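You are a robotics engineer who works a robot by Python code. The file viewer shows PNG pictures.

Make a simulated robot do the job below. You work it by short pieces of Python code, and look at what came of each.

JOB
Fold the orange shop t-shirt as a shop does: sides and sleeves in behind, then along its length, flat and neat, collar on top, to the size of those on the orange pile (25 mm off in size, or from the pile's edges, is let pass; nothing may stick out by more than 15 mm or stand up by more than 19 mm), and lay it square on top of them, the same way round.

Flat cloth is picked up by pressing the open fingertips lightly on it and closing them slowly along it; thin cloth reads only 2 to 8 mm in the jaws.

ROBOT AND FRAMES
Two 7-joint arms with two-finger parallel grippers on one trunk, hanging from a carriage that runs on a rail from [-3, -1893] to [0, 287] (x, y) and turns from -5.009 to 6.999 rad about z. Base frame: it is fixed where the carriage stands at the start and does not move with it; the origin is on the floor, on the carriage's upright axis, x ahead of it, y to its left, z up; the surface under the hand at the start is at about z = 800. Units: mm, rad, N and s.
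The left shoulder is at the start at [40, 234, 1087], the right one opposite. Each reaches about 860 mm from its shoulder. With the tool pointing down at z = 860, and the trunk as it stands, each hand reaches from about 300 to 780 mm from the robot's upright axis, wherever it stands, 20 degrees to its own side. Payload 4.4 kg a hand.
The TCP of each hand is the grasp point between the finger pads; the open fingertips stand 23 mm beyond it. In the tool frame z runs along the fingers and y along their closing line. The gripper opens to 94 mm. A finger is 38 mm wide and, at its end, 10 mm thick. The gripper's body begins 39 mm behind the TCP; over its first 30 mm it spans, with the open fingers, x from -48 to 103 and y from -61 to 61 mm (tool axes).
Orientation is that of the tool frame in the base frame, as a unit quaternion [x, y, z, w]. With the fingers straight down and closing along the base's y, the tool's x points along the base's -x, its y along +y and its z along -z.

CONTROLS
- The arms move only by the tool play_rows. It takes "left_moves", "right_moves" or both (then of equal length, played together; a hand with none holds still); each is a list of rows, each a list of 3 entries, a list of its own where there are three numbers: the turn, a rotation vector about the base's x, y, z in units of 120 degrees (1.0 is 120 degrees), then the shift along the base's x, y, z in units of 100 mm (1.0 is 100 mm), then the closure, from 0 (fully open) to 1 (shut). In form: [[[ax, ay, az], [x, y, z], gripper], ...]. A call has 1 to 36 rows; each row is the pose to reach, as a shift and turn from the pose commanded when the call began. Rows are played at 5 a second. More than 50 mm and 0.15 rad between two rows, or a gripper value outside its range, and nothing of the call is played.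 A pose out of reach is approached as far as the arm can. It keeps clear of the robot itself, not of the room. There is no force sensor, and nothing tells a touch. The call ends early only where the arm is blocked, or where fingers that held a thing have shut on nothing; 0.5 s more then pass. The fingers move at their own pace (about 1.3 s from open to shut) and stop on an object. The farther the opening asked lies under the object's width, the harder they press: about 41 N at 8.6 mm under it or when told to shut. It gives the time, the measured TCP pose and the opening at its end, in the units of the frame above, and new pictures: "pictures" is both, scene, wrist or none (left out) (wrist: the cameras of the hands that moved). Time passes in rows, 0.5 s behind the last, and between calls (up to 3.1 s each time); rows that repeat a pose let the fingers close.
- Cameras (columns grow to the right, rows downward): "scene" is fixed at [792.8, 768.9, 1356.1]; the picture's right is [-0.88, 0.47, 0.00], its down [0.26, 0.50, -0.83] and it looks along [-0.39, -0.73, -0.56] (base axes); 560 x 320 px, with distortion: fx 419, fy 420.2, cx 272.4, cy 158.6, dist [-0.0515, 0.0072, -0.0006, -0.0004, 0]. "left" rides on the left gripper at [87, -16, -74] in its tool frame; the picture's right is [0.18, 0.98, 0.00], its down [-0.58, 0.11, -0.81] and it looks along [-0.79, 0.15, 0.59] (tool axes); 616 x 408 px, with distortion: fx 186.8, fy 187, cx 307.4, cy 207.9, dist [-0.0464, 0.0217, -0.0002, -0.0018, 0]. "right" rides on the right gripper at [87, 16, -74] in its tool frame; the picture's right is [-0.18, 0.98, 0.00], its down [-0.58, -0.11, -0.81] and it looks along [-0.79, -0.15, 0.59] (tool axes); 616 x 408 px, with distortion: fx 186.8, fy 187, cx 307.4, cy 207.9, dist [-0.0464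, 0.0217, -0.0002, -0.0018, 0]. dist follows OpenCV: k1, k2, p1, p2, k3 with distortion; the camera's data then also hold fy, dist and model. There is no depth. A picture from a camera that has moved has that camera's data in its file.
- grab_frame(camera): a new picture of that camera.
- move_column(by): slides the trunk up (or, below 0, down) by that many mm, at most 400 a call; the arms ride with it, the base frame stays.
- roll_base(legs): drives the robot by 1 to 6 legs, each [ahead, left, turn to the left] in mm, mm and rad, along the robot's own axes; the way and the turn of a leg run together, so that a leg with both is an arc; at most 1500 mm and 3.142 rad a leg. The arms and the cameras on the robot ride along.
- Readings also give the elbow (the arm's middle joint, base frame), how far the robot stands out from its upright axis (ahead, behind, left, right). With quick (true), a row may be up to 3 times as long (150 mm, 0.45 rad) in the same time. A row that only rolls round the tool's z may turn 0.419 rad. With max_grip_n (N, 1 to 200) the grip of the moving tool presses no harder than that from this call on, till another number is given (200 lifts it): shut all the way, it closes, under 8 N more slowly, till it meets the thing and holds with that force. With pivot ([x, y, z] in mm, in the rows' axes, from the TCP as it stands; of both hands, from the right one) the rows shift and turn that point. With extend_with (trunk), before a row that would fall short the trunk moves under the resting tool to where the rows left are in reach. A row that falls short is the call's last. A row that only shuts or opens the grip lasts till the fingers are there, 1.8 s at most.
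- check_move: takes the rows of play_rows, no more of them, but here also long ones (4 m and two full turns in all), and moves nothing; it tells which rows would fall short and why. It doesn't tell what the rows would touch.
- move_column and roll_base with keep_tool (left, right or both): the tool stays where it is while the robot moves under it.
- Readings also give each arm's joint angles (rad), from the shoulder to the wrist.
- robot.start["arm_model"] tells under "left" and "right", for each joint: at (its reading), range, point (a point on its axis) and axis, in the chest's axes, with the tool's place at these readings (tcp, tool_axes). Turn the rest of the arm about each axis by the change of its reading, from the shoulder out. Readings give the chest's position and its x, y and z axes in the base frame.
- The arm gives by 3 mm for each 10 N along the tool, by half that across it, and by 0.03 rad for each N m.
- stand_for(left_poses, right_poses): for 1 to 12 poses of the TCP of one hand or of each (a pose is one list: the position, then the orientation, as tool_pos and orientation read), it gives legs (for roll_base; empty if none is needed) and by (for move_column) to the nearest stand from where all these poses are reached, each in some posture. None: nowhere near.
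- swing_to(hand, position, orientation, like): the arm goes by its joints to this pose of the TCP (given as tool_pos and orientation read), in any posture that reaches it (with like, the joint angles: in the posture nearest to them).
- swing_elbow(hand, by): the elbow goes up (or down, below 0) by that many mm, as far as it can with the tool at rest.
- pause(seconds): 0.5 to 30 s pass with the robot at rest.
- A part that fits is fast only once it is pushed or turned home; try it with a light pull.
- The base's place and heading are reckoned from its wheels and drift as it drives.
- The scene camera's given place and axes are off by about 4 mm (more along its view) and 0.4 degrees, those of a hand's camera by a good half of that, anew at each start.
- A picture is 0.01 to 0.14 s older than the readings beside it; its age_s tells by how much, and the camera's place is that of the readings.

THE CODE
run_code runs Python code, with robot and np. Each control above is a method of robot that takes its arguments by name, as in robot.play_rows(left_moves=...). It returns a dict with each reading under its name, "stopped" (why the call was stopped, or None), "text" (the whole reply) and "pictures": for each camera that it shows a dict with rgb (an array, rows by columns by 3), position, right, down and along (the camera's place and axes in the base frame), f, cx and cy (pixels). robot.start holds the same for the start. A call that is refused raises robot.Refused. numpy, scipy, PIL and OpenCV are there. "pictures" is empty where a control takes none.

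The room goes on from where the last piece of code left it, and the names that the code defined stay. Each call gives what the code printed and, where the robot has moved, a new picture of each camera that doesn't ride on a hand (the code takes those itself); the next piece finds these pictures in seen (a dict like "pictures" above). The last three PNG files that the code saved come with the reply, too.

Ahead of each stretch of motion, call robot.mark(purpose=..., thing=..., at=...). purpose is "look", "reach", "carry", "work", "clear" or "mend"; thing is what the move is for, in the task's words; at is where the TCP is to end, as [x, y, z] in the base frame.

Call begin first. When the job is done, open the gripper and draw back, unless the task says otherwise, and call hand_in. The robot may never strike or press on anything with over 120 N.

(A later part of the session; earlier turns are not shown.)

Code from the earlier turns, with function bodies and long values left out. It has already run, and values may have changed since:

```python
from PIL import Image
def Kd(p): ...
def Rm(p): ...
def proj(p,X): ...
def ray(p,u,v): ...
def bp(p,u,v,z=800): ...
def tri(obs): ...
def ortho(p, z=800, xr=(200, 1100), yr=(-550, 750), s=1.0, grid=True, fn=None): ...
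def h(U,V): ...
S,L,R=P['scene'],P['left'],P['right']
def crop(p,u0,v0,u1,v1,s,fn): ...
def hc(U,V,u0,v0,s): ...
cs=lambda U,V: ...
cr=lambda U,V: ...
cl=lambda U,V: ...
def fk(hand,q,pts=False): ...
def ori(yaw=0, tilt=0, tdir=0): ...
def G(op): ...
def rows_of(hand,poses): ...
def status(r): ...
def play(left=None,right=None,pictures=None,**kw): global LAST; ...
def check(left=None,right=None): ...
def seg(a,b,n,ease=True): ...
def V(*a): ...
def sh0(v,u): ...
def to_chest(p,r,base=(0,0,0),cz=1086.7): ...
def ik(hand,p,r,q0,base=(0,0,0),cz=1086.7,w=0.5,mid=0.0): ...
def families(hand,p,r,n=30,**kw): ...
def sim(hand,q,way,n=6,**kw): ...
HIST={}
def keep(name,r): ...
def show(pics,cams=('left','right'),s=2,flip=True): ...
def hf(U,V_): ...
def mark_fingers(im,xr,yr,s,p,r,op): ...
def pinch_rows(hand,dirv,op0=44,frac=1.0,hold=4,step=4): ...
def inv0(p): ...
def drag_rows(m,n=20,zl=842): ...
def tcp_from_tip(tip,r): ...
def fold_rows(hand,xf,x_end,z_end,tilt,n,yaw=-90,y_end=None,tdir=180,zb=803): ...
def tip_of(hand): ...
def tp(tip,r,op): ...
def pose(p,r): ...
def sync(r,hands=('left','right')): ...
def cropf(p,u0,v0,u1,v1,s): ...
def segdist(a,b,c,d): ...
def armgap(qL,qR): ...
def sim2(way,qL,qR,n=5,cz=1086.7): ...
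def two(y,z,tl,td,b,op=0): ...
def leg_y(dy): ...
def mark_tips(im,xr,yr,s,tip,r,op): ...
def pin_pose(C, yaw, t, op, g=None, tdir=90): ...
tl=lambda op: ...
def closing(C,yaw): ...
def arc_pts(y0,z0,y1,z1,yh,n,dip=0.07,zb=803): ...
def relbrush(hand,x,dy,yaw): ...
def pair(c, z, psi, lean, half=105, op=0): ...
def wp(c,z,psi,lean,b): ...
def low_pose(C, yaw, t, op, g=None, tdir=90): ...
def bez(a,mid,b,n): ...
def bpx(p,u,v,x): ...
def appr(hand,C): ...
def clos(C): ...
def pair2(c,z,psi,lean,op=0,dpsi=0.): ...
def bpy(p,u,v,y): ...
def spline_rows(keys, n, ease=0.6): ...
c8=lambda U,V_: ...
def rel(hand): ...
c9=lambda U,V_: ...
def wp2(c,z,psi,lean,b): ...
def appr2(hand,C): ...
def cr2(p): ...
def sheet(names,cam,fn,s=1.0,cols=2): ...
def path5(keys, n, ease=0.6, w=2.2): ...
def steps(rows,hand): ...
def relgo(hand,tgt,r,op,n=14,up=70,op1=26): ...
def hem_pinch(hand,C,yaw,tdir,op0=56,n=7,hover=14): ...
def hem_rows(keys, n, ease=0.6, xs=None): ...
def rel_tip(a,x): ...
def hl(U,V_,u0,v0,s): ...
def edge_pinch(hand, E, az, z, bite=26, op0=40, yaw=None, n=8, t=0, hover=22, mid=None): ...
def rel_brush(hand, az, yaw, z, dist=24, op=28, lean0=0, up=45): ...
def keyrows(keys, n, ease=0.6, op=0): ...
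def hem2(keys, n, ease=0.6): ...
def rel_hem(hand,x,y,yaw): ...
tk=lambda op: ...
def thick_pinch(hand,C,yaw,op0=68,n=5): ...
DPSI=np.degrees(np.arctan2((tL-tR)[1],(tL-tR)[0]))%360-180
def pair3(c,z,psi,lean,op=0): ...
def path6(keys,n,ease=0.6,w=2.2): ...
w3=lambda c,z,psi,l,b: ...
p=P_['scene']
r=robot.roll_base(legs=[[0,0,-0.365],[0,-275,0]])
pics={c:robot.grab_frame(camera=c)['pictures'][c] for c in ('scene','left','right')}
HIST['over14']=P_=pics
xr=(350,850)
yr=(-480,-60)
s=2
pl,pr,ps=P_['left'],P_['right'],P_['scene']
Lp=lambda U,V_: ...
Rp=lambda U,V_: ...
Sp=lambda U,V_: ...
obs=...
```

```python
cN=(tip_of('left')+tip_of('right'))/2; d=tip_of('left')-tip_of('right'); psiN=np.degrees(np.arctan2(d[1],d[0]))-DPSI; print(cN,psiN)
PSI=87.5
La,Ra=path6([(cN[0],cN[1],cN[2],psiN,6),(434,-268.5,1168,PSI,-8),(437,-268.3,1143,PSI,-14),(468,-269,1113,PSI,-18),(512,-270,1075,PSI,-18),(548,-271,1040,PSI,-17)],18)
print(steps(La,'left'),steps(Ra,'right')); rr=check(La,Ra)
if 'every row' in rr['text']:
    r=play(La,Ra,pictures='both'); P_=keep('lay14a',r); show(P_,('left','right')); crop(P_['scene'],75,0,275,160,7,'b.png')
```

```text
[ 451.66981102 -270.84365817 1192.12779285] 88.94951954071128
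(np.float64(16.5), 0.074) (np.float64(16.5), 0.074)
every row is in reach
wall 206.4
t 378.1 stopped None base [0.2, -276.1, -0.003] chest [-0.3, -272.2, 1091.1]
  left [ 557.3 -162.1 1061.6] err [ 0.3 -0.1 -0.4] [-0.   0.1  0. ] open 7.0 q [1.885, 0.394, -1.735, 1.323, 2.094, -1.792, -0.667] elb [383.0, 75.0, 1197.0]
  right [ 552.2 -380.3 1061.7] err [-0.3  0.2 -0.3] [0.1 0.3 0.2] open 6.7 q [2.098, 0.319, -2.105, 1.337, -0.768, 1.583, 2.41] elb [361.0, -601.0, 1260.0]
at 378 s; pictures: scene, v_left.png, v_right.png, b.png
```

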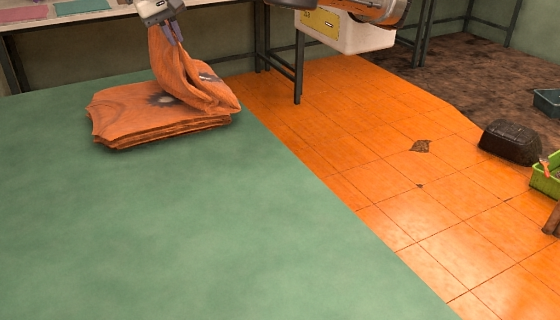

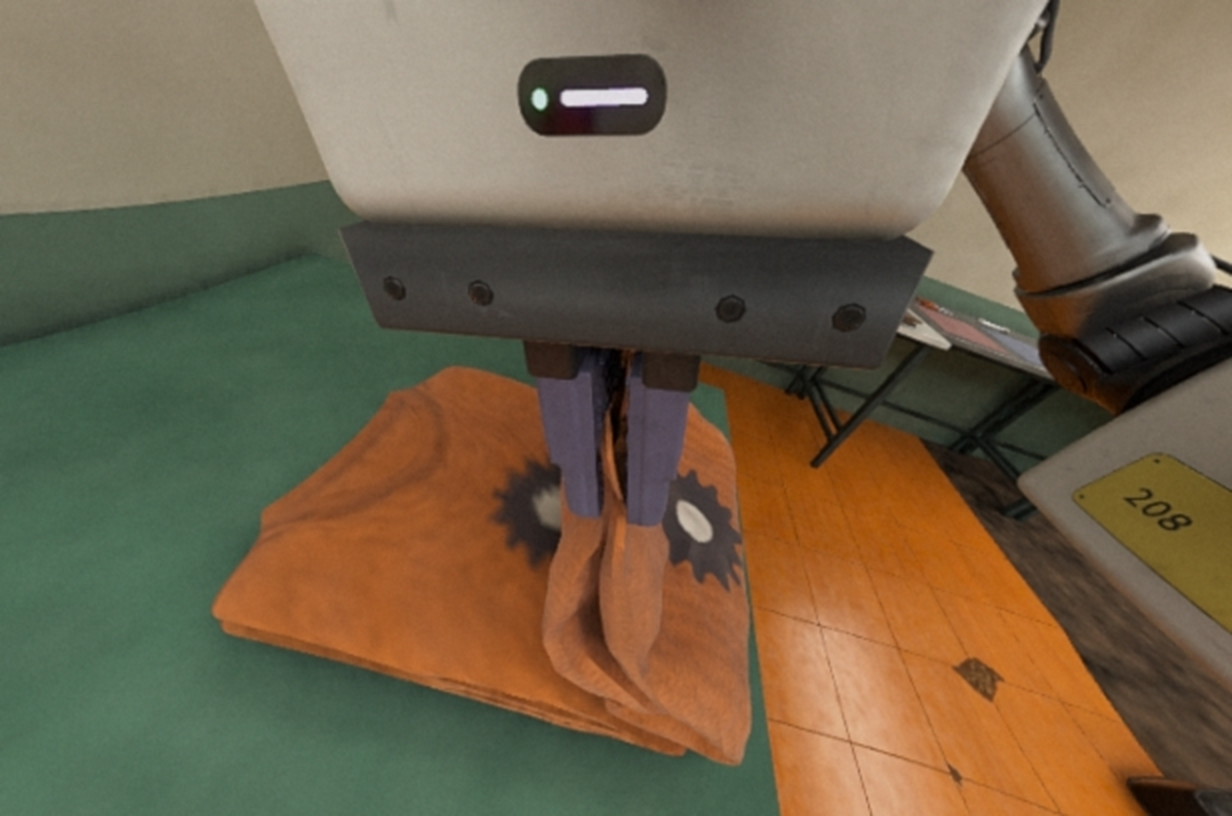

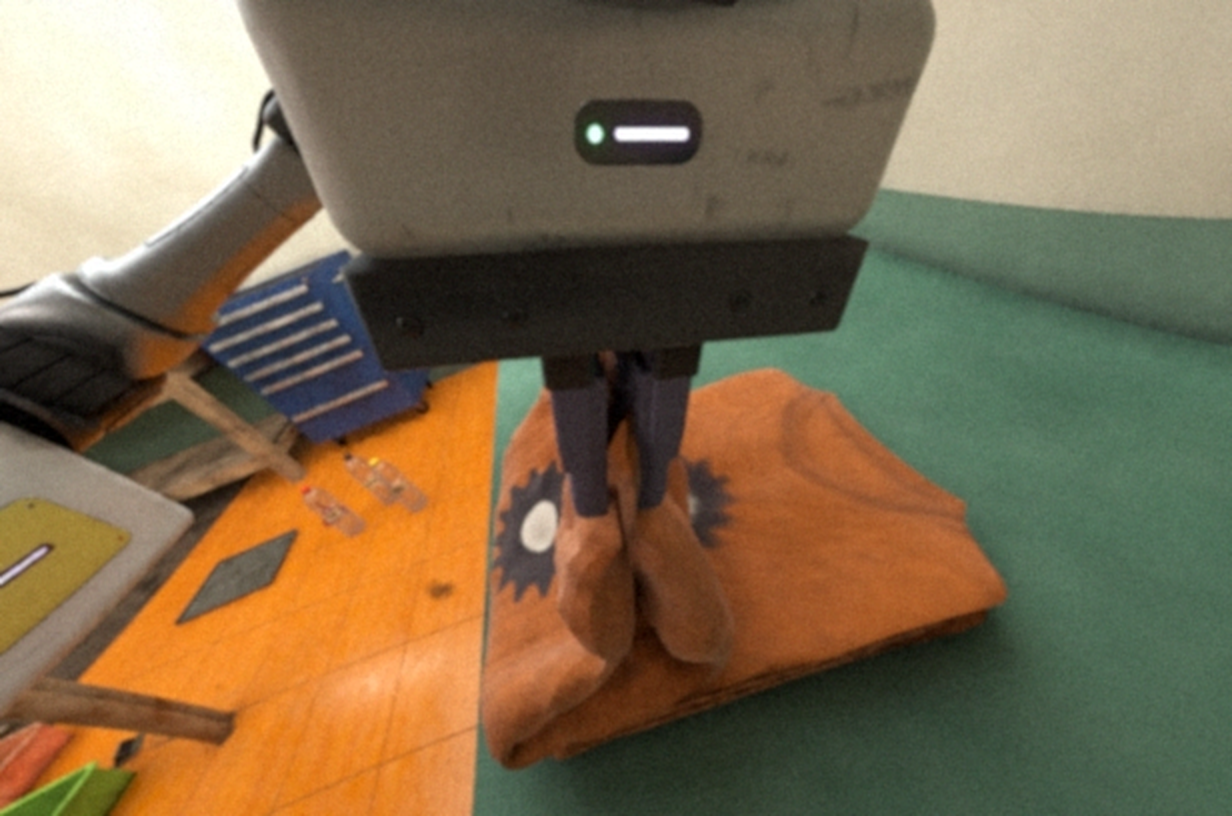

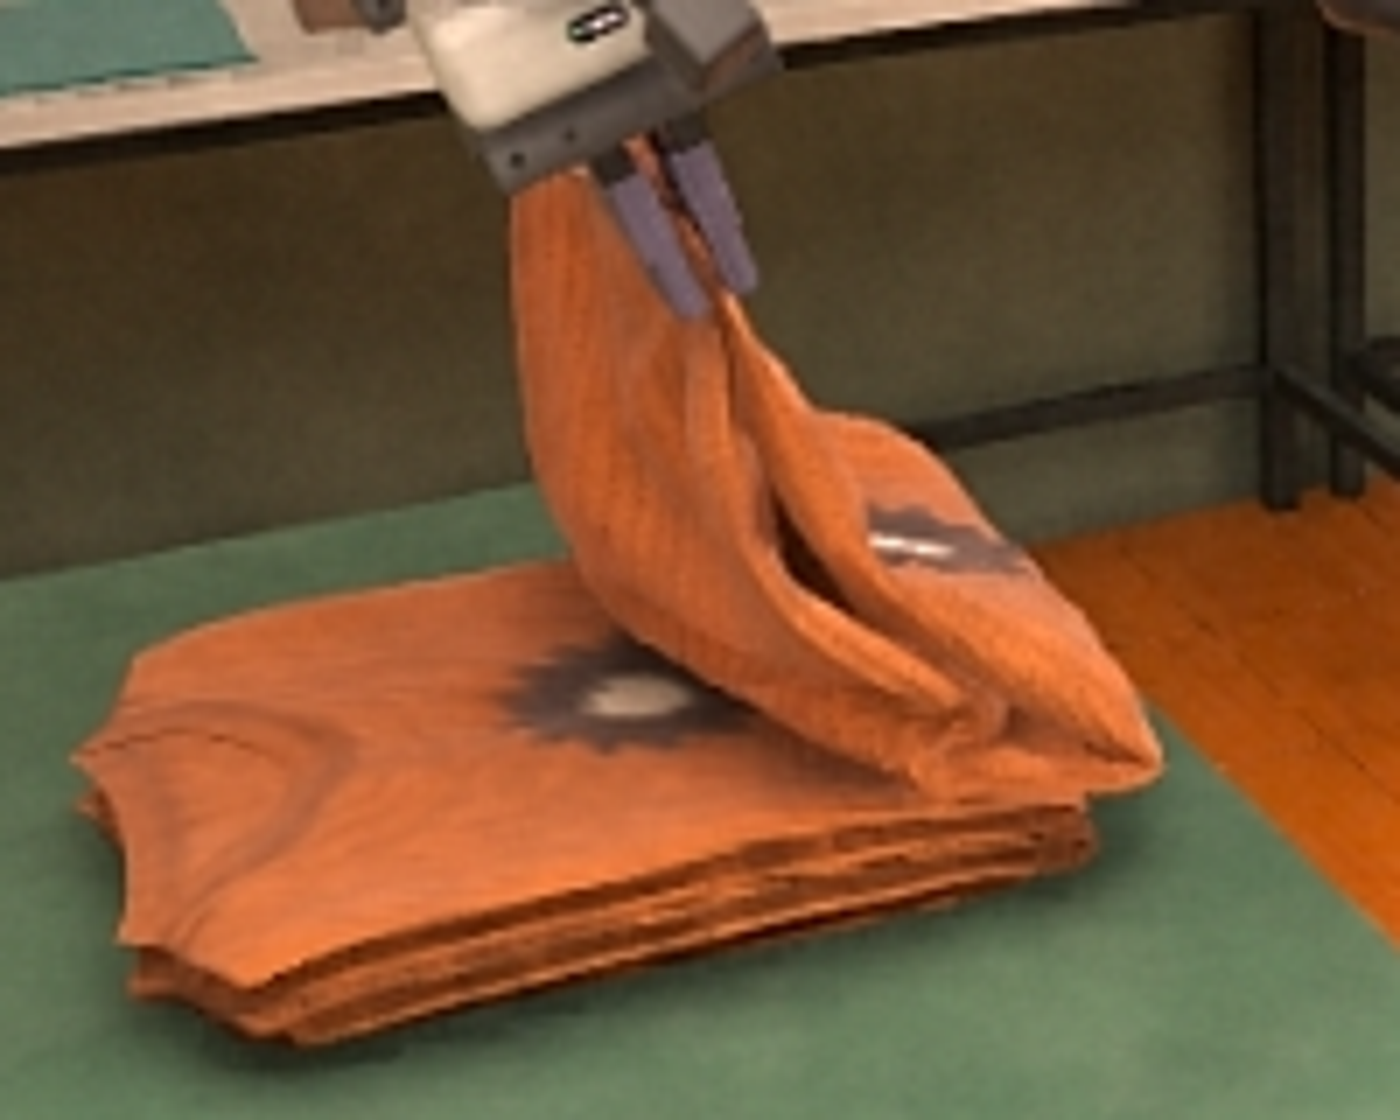

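```python
pl,pr,ps=P_['left'],P_['right'],P_['scene']
X,e=tri([(pl,*hf(738,762)),(ps,*hc(1158,772,75,0,7))]); print('noseL',X.round(1),e)
X,e=tri([(pl,*hf(683,753)),(ps,*hc(1085,805,75,0,7))]); print('pile noseL',X.round(1),e)
print([bp(pr,*hf(503,766),z).round(0) for z in (855,865,875)], bp(pr,*hf(560,760),843).round(0))
xr=(350,850);yr=(-480,-60);s=2
Image.fromarray(np.hstack([ortho(pl,858,xr,yr,s),ortho(pr,858,xr,yr,s)])).save('a.png')
```

```text
noseL [ 410.6 -132.1  851. ] [array([3.1, 0.9]), array([ 1.2, -0.8])]
pile noseL [ 442.5 -130.6  844.4] [array([1.5, 0.5]), array([ 0.6, -0.3])]
[array([ 407., -401.,  855.]), array([ 412., -404.,  865.]), array([ 418., -406.,  875.])] [ 439. -406.  843.]
at 378 s; pictures: a.png
```

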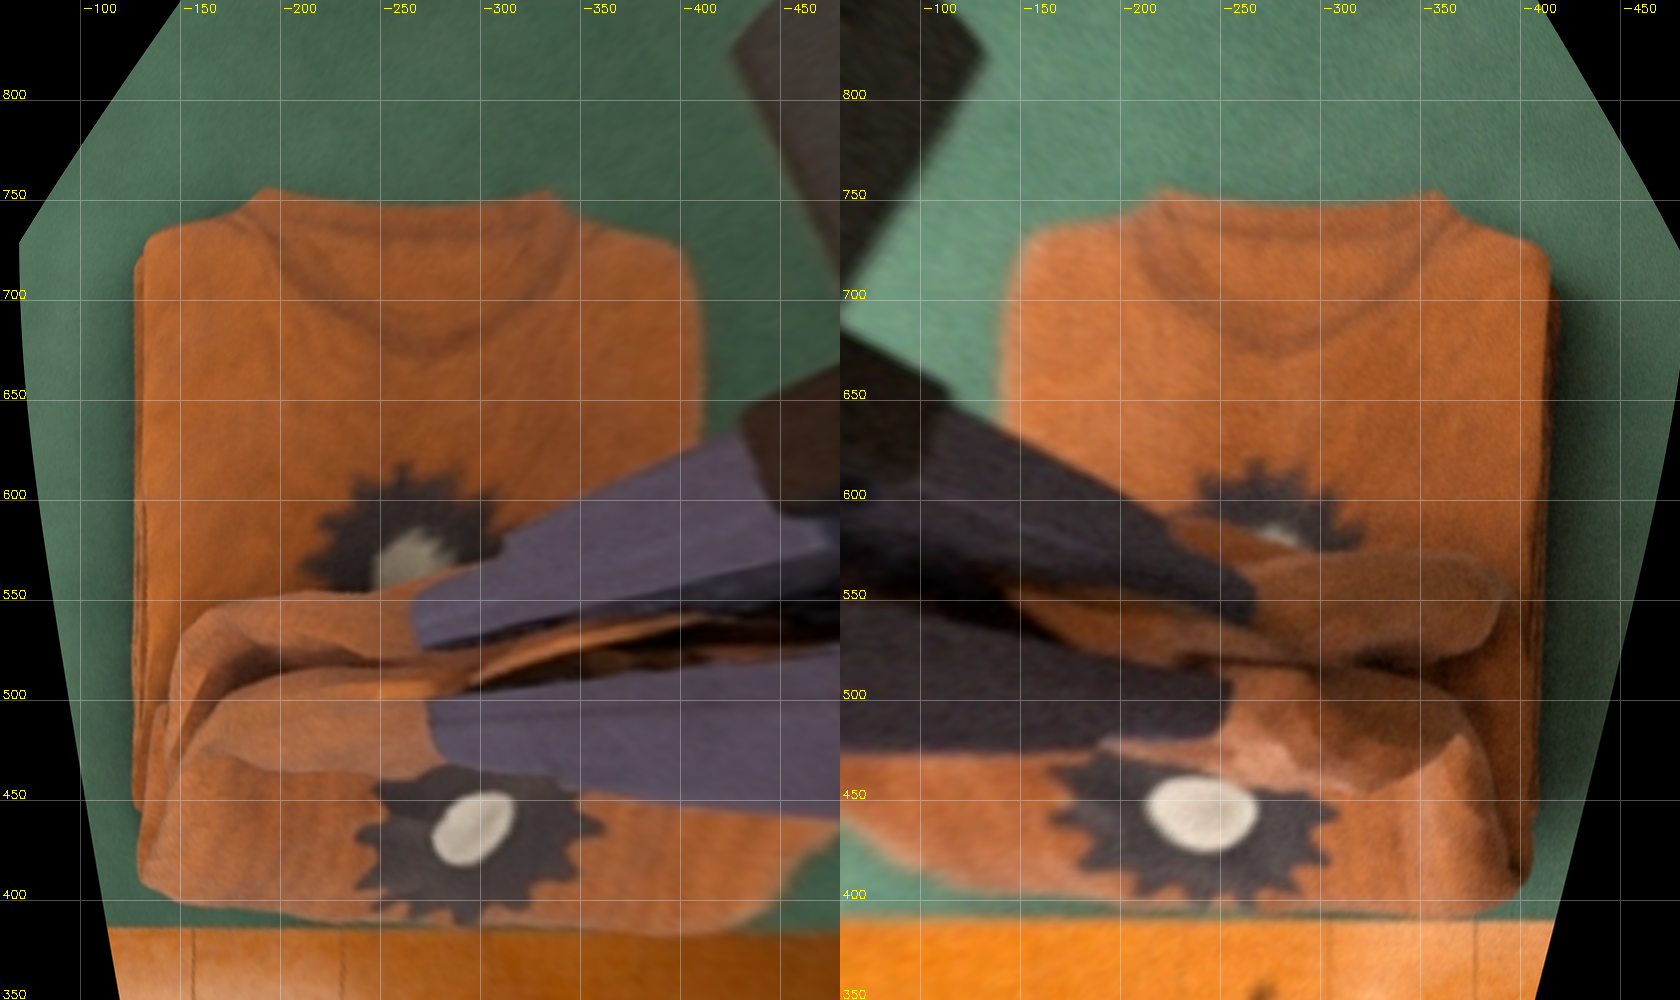

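```python
La,Ra=path6([(548,-271,1040,PSI,-17),(590,-272,1034,PSI,-17),(618,-272.7,1018,PSI,-16),(643,-273.3,985,PSI,-13)],10)
print(steps(La,'left'),steps(Ra,'right')); rr=check(La,Ra)
if 'every row' in rr['text']:
    r=play(La,Ra,pictures='both'); P_=keep('lay14b',r); show(P_,('left','right')); crop(P_['scene'],75,0,275,160,7,'b.png')
```

```text
(np.float64(15.0), 0.015) (np.float64(15.0), 0.015)
every row is in reach
wall 132.2
t 381.0 stopped None base [0.2, -276.1, -0.003] chest [-0.3, -272.2, 1090.7]
  left [ 650.3 -164.3 1007.5] err [-0.1 -0.   0.1] [-0.1  0.2  0.2] open 7.0 q [1.765, 0.202, -1.772, 0.857, 1.953, -1.763, -0.956] elb [408.0, 5.0, 1156.0]
  right [ 645.6 -383.3 1007.2] err [-0.3 -0.5 -0.2] [0.1 0.3 0.1] open 6.7 q [1.902, 0.157, -2.129, 0.883, -0.86, 1.609, 2.187] elb [397.0, -541.0, 1197.0]
at 382 s; pictures: scene, v_left.png, v_right.png, b.png
```

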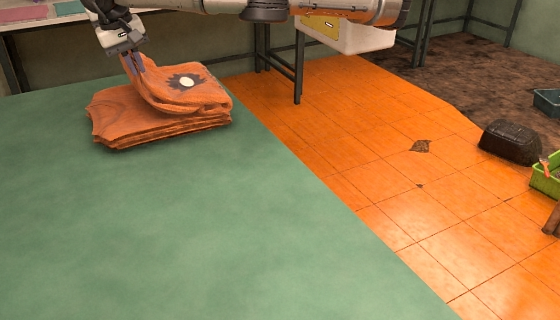

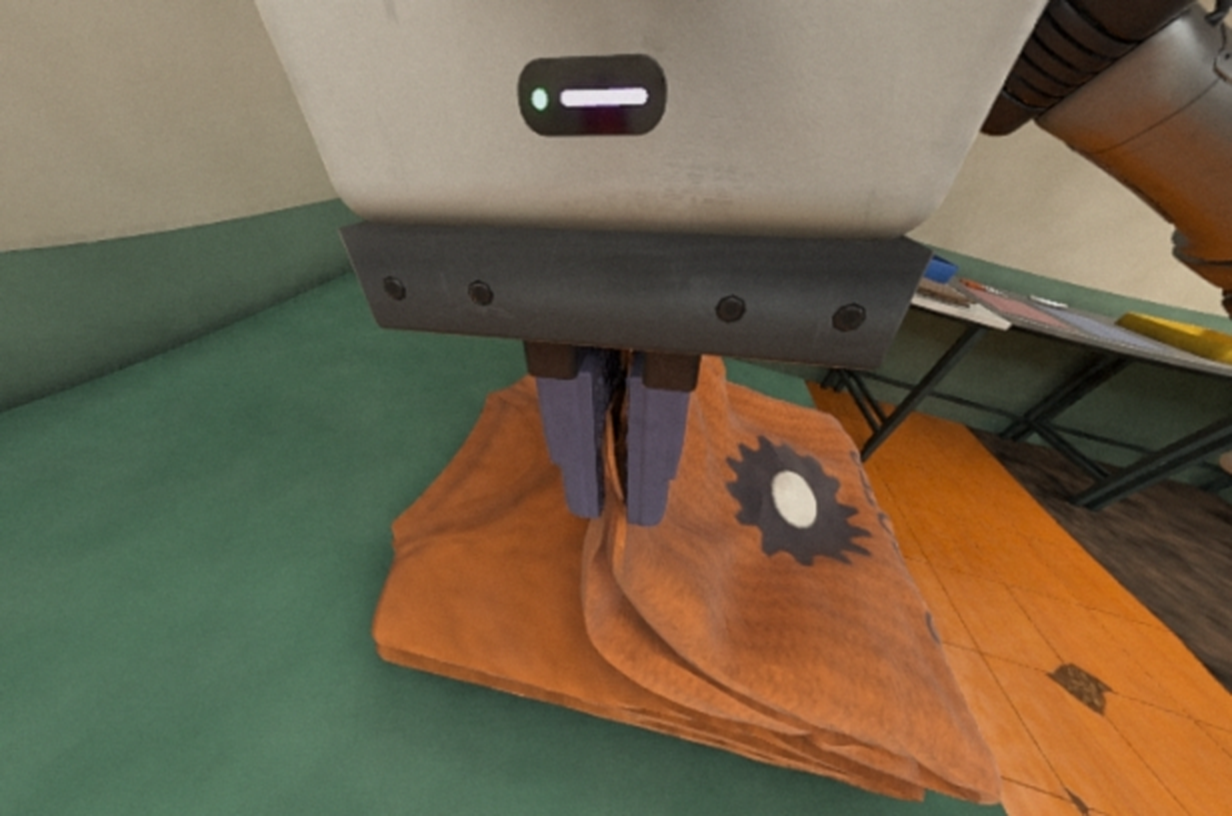

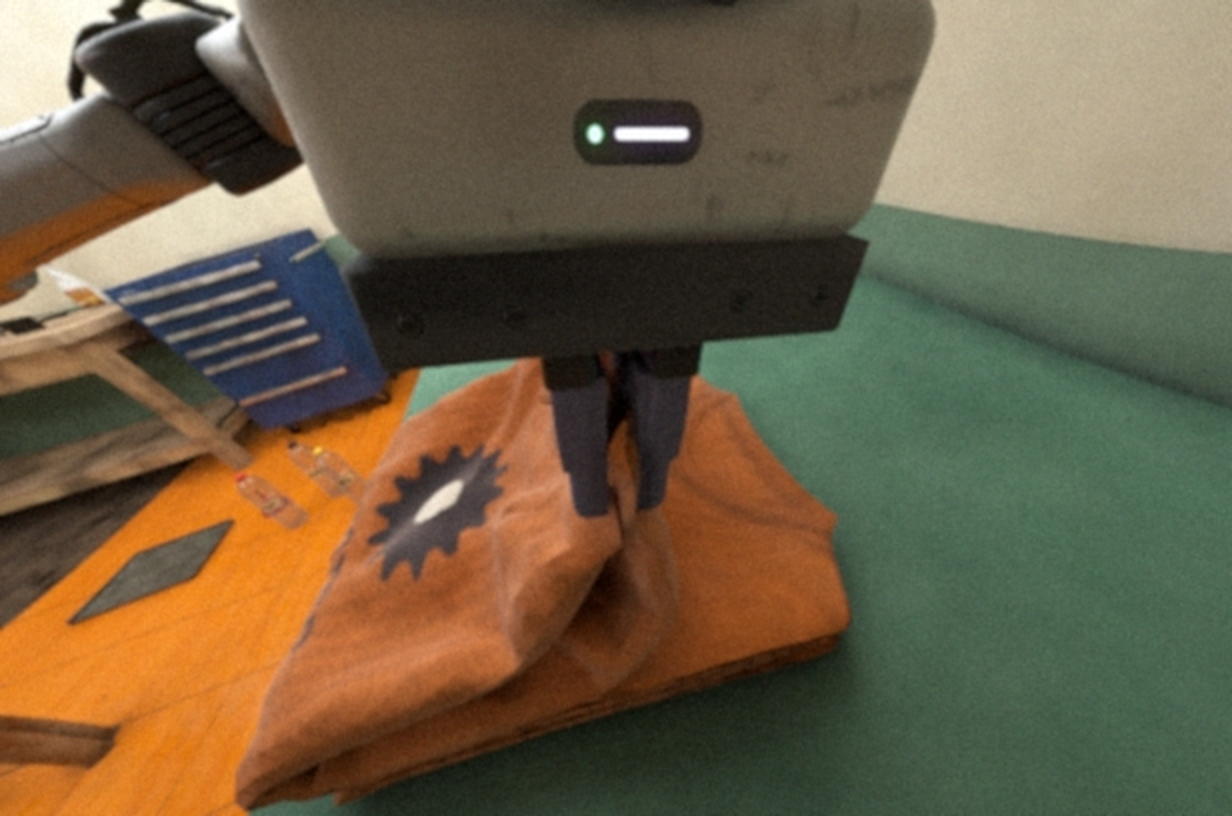

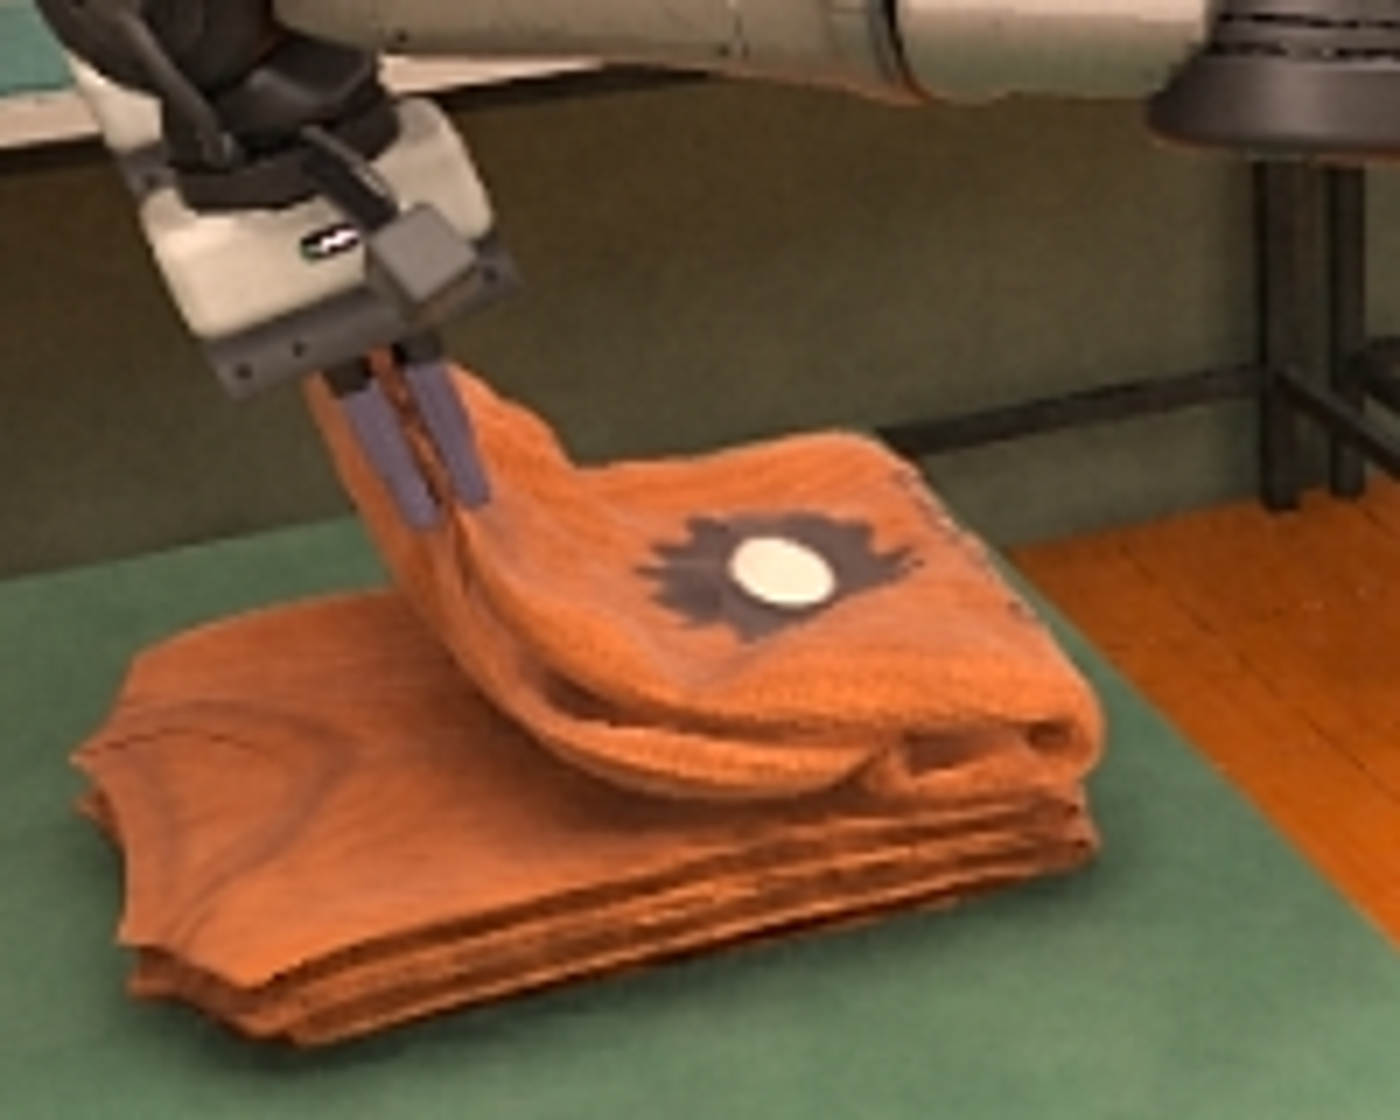

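```python
robot.mark(purpose='mend',thing='pleat in the lower half of the folded t-shirt',at=[500,-160,1150])
La,Ra=path6([(643,-273.3,985,PSI,-13),(595,-272,1050,PSI,-17),(540,-271,1102,PSI,-18),(490,-269.5,1132,PSI,-17)],11)
print(steps(La,'left'),steps(Ra,'right')); rr=check(La,Ra)
if 'every row' in rr['text']:
    r=play(La,Ra,pictures='both'); P_=keep('lay14c',r); show(P_,('left','right')); crop(P_['scene'],75,0,275,160,7,'b.png')
```

```text
(np.float64(25.4), 0.019) (np.float64(25.4), 0.019)
every row is in reach
wall 145.3
t 384.6 stopped None base [0.2, -276.1, -0.003] chest [-0.2, -272.2, 1090.5]
  left [ 498.9 -160.3 1153.8] err [-0.1  0.2 -0.2] [-0.3 -0.2  0.2] open 7.0 q [2.094, 0.449, -1.752, 1.463, 2.283, -1.836, -0.564] elb [348.0, 95.0, 1261.0]
  right [ 494.4 -379.1 1153.8] err [-0.1 -0.1 -0.2] [-0.3  0.  -0.1] open 6.7 q [2.285, 0.374, -2.056, 1.466, -0.663, 1.676, 2.515] elb [319.0, -619.0, 1314.0]
at 385 s; pictures: scene, v_left.png, v_right.png, b.png
```

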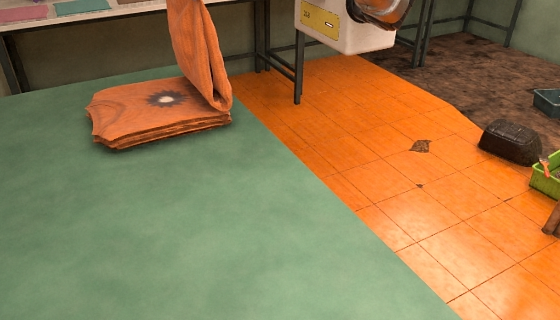

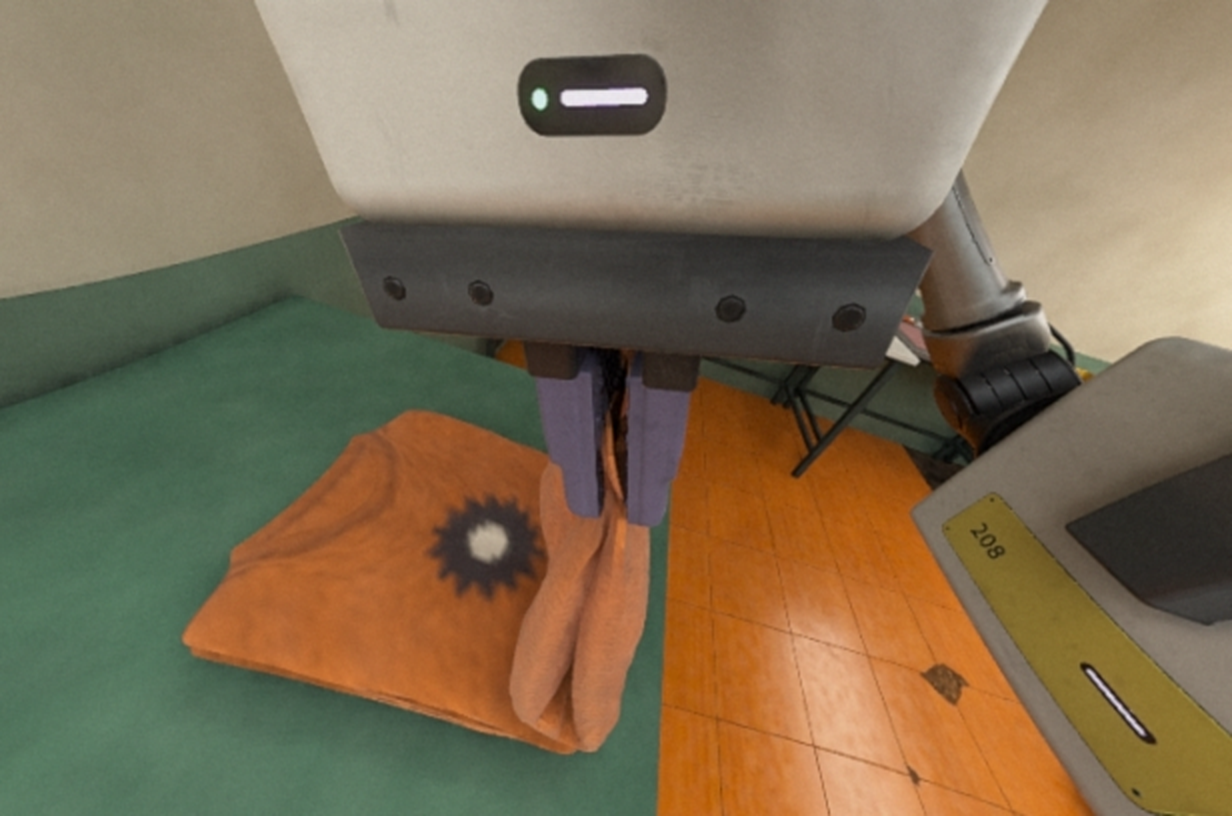

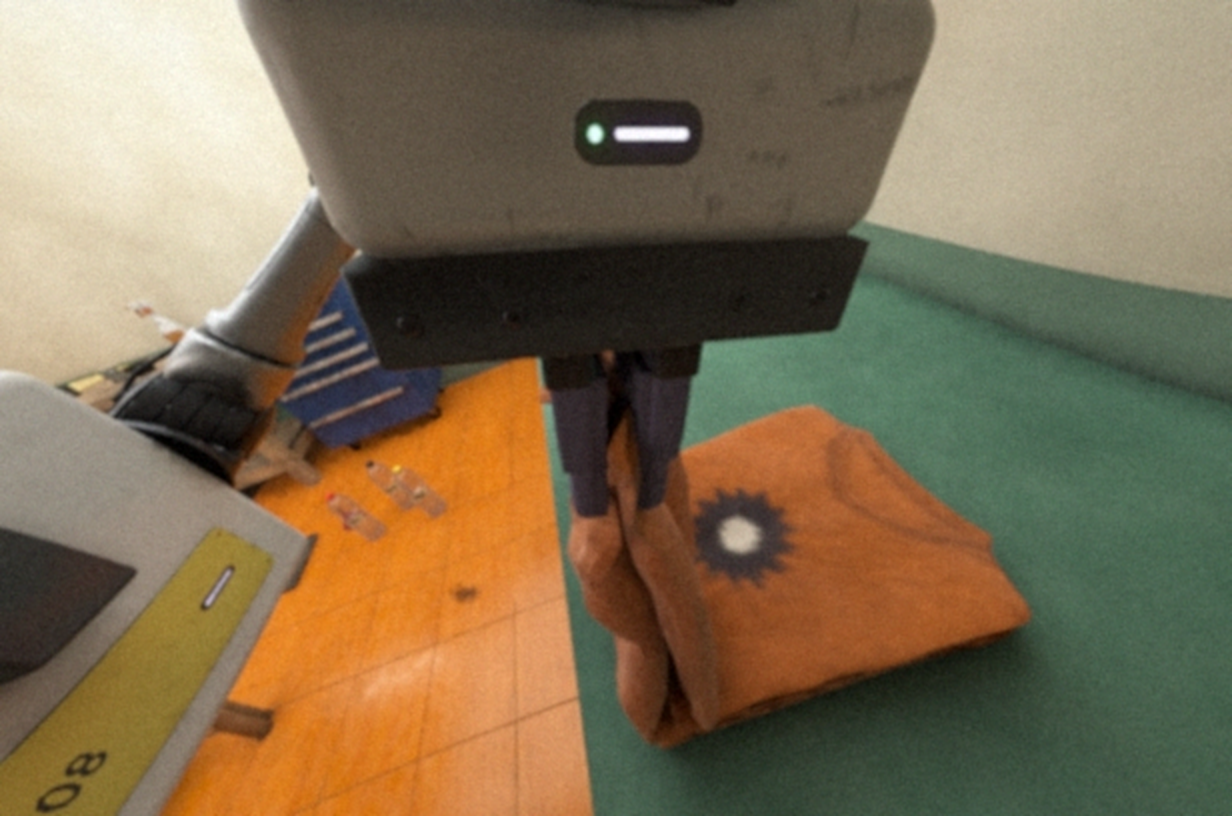

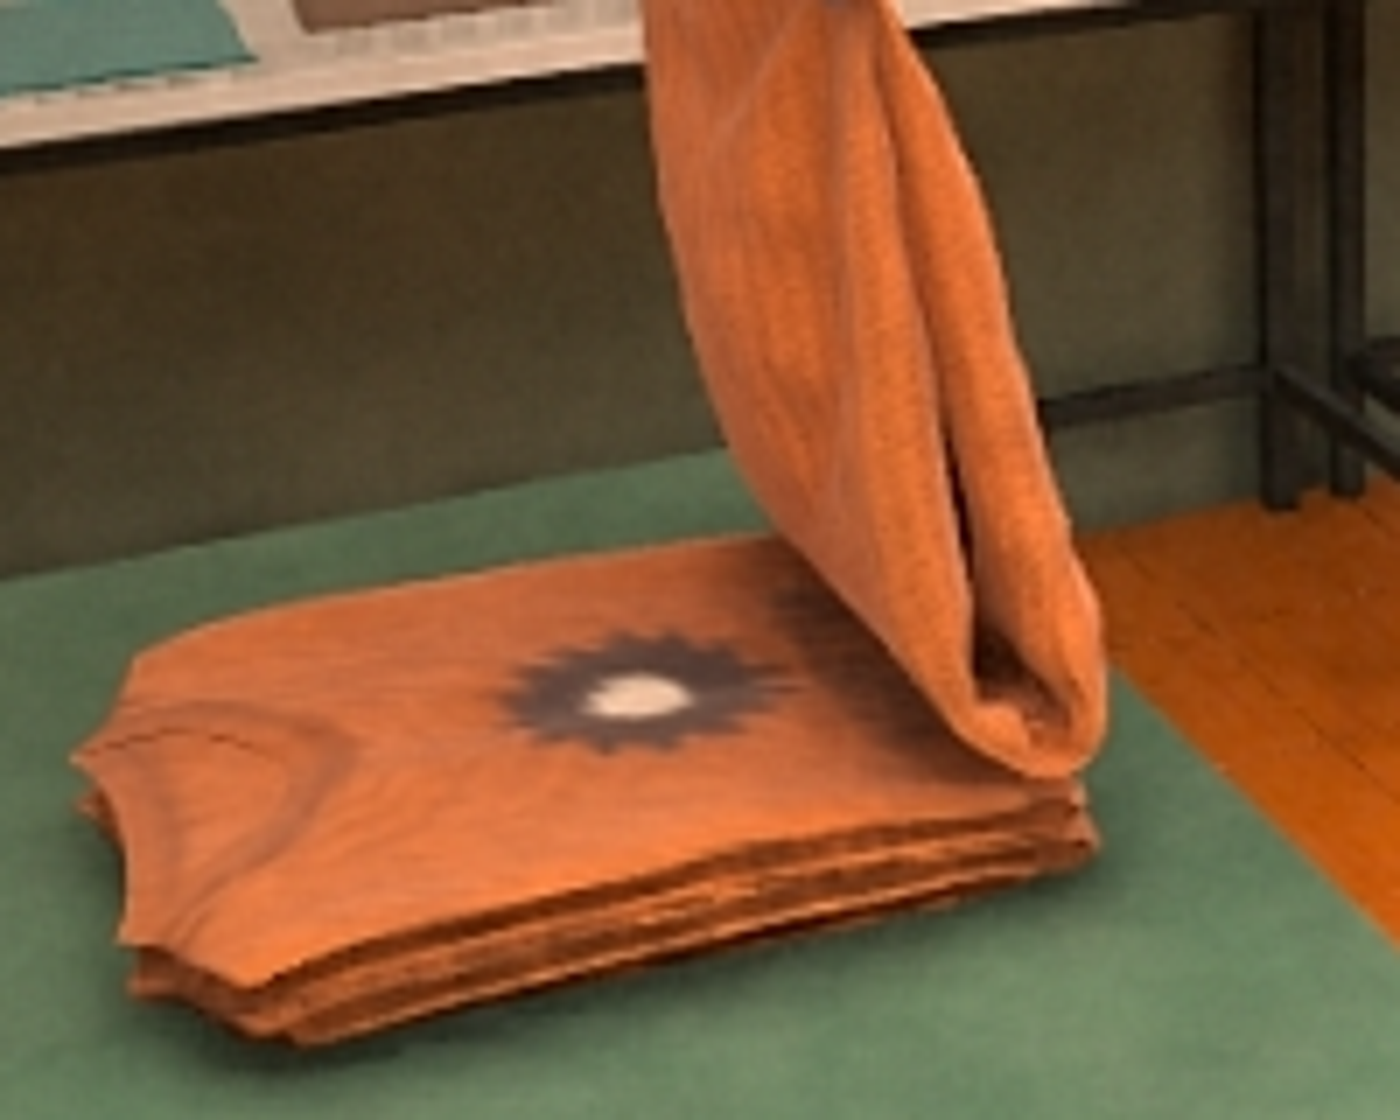

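```python
robot.mark(purpose='carry',thing='folded orange t-shirt, laid on the orange pile',at=[712,-166,905])
La,Ra=path6([(490,-269.5,1132,PSI,-17),(543,-271,1104,PSI,-20),(588,-272,1066,PSI,-20),(620,-272.7,1030,PSI,-18)],12)
print(steps(La,'left'),steps(Ra,'right')); rr=check(La,Ra)
if 'every row' in rr['text']:
    r=play(La,Ra,pictures='both'); P_=keep('lay14d',r); show(P_,('left','right')); crop(P_['scene'],75,0,275,160,7,'b.png')
```

```text
(np.float64(18.1), 0.015) (np.float64(18.1), 0.015)
every row is in reach
wall 167.7
t 388.0 stopped None base [0.2, -276.1, -0.003] chest [-0.3, -272.1, 1091.4]
  left [ 629.2 -164.2 1051.6] err [-0.2 -0.4 -0.3] [-0.  -0.  -0.1] open 7.0 q [1.843, 0.204, -1.812, 0.876, 2.075, -1.861, -0.935] elb [402.0, 6.0, 1185.0]
  right [ 624.5 -382.  1051.6] err [-0.3  0.3 -0.3] [-0.3  0.2  0.1] open 6.7 q [1.962, 0.164, -2.112, 0.897, -0.792, 1.735, 2.21] elb [390.0, -543.0, 1219.0]
at 389 s; pictures: scene, v_left.png, v_right.png, b.png
```

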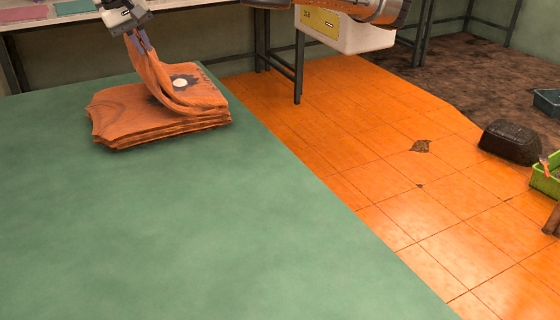

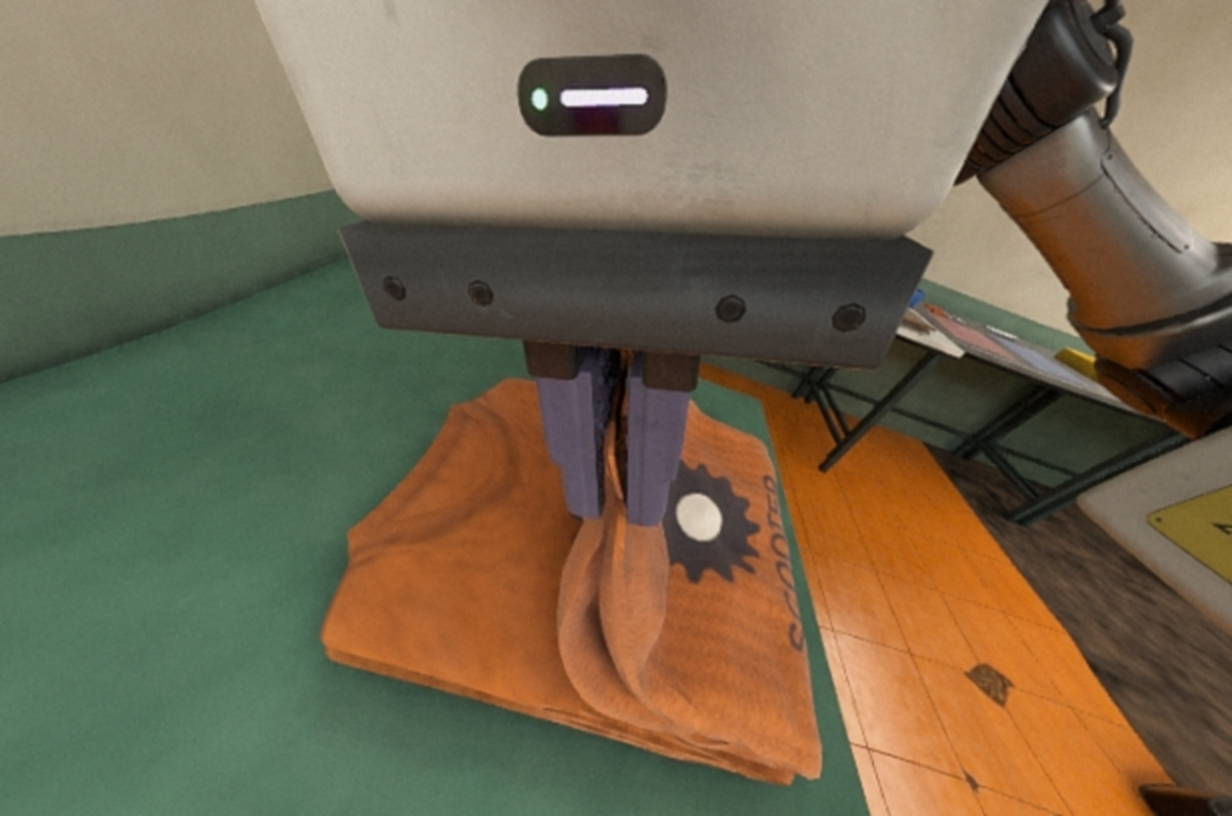

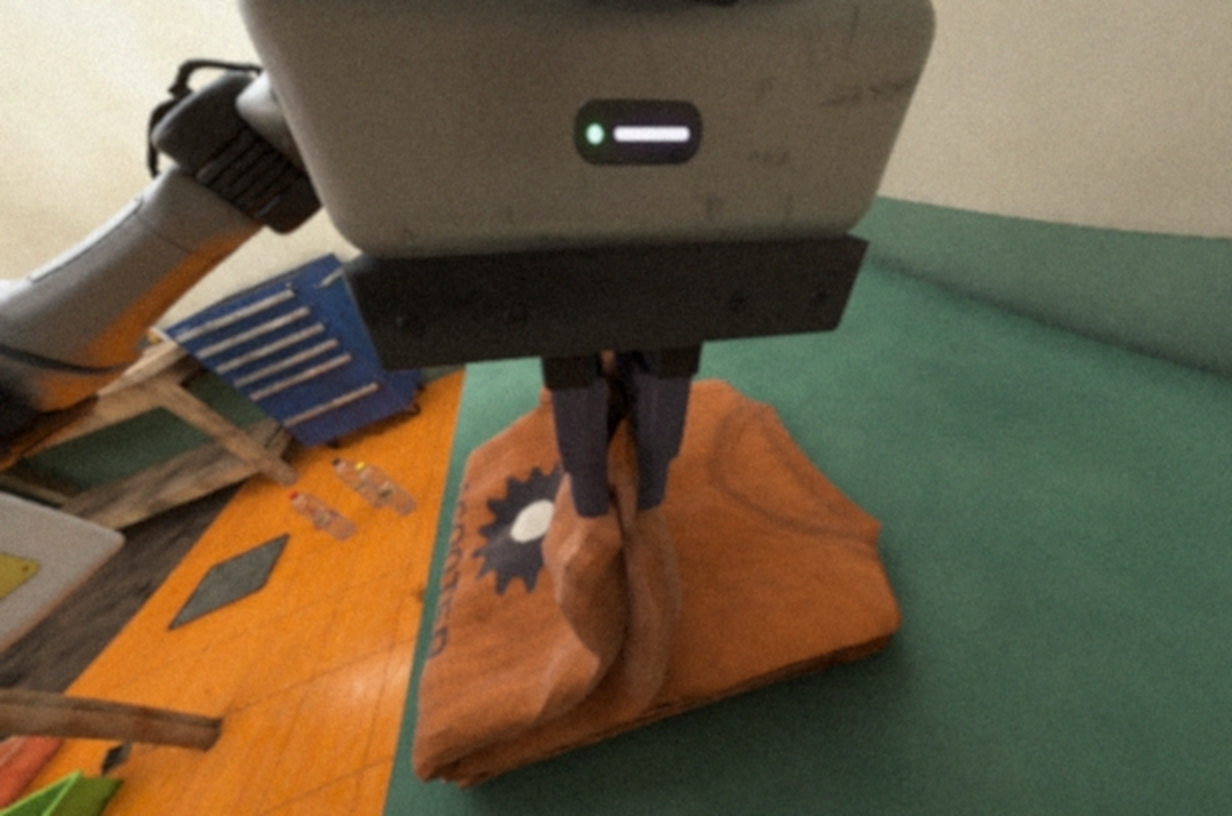

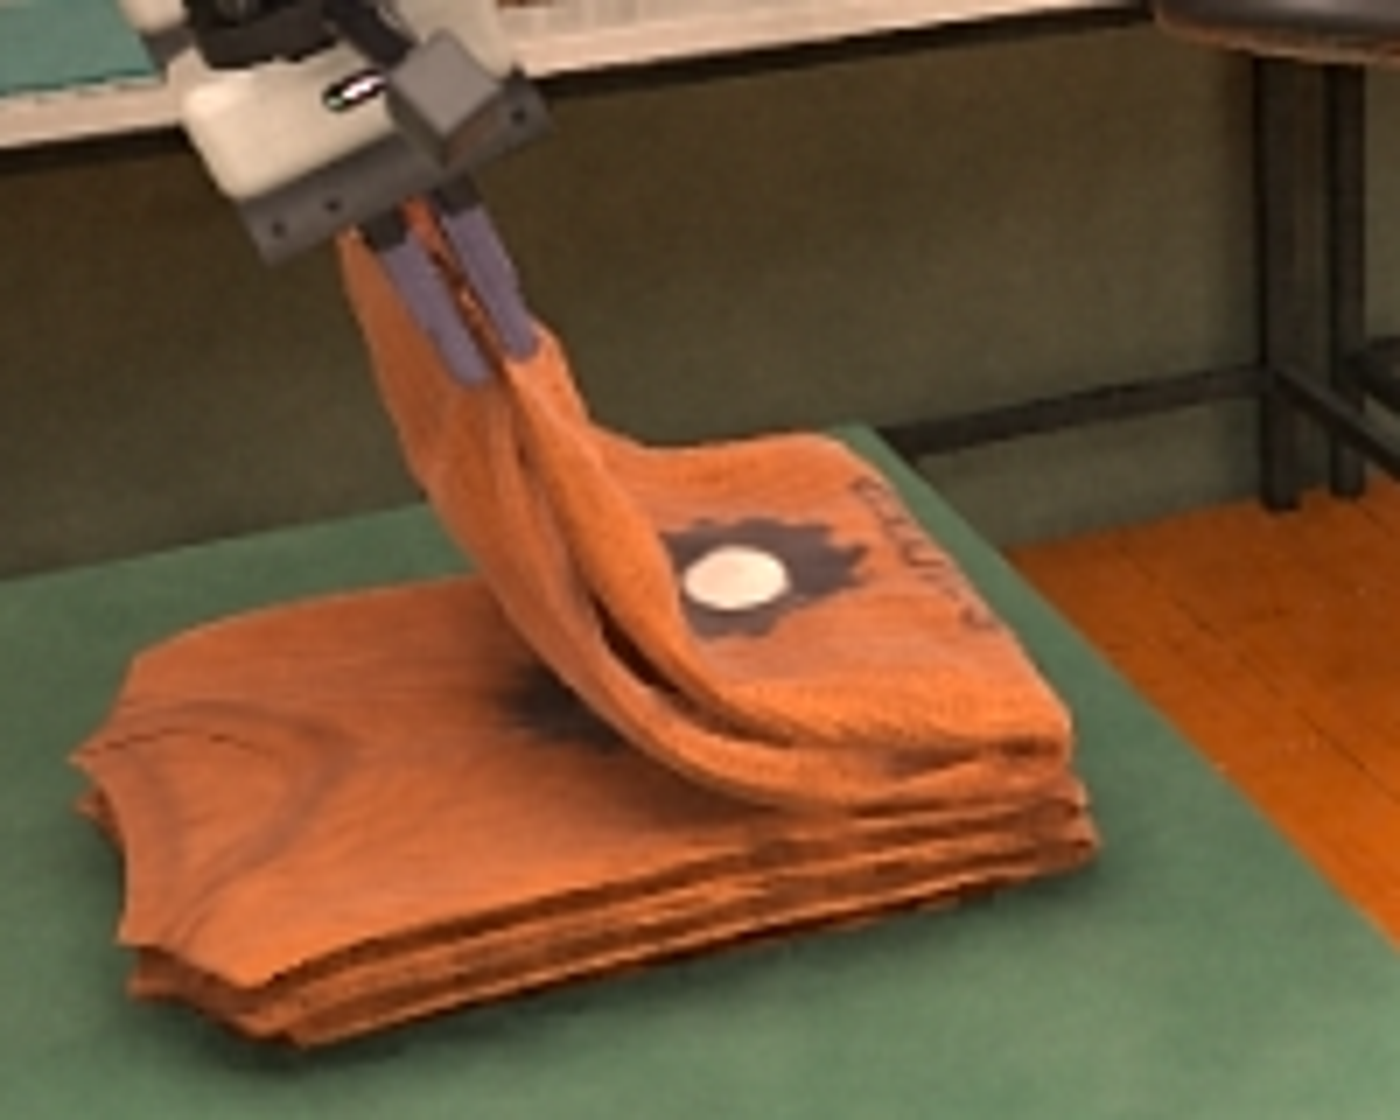

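```python
pl,pr,ps=P_['left'],P_['right'],P_['scene']
X,e=tri([(pl,*hf(818,777)),(ps,*hc(1068,738,75,0,7))]); print('noseL',X.round(1),e)
X,e=tri([(pl,*hf(792,782)),(ps,*hc(1085,805,75,0,7))]); print('pile noseL',X.round(1),e)
X,e=tri([(pl,*hf(698,517)),(pr,*hf(532,522)),(ps,*hc(735,578,75,0,7))]); print('gear',X.round(1),e)
print([bp(pr,*hf(418,778),z).round(0) for z in (865,875,885)], bp(pr,*hf(460,786),843).round(0))
La,Ra=path6([(620,-272.7,1030,PSI,-18),(652,-273.5,985,PSI,-14),(683,-274.3,938,PSI,-9),(703,-274.8,902,PSI,-4),(711,-275,882,PSI,-1)],13)
rr=check(La,Ra)
```

```text
noseL [ 447.  -130.3  874.6] [array([3. , 0.3]), array([ 0.8, -0.9])]
pile noseL [ 442.5 -131.   844.9] [array([1.8, 0.2]), array([ 0.6, -0.5])]
gear [ 524.5 -271.8  893.6] [array([1.4, 2.1]), array([0.6, 0.9]), array([1.1, 0.7])]
[array([ 430., -398.,  865.]), array([ 438., -401.,  875.]), array([ 445., -404.,  885.])] [ 445. -404.  843.]
every row is in reach
at 389 s; pictures: scene
```

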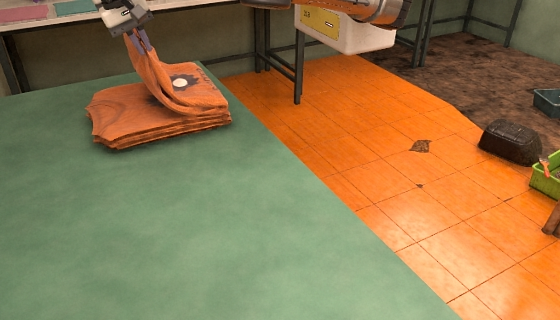

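```python
p=HIST['lay6a']['scene']
for y in (-20,0,15):
    print(y,bpy(p,*h(425,160),y).round(0),bpy(p,*h(443,256),y).round(0))
Q=HIST['rel4']
xr=(350,850);yr=(-480,-60);s=2
Image.fromarray(np.hstack([ortho(Q['left'],884,xr,yr,s),ortho(P_['left'],888,xr,yr,s)])).save('a.png')
```

```text
-20 [521. -20. 998.] [509. -20. 879.]
0 [ 528.    0. 1007.] [517.   0. 891.]
15 [ 533.   15. 1014.] [522.  15. 900.]
at 389 s; pictures: a.png
```

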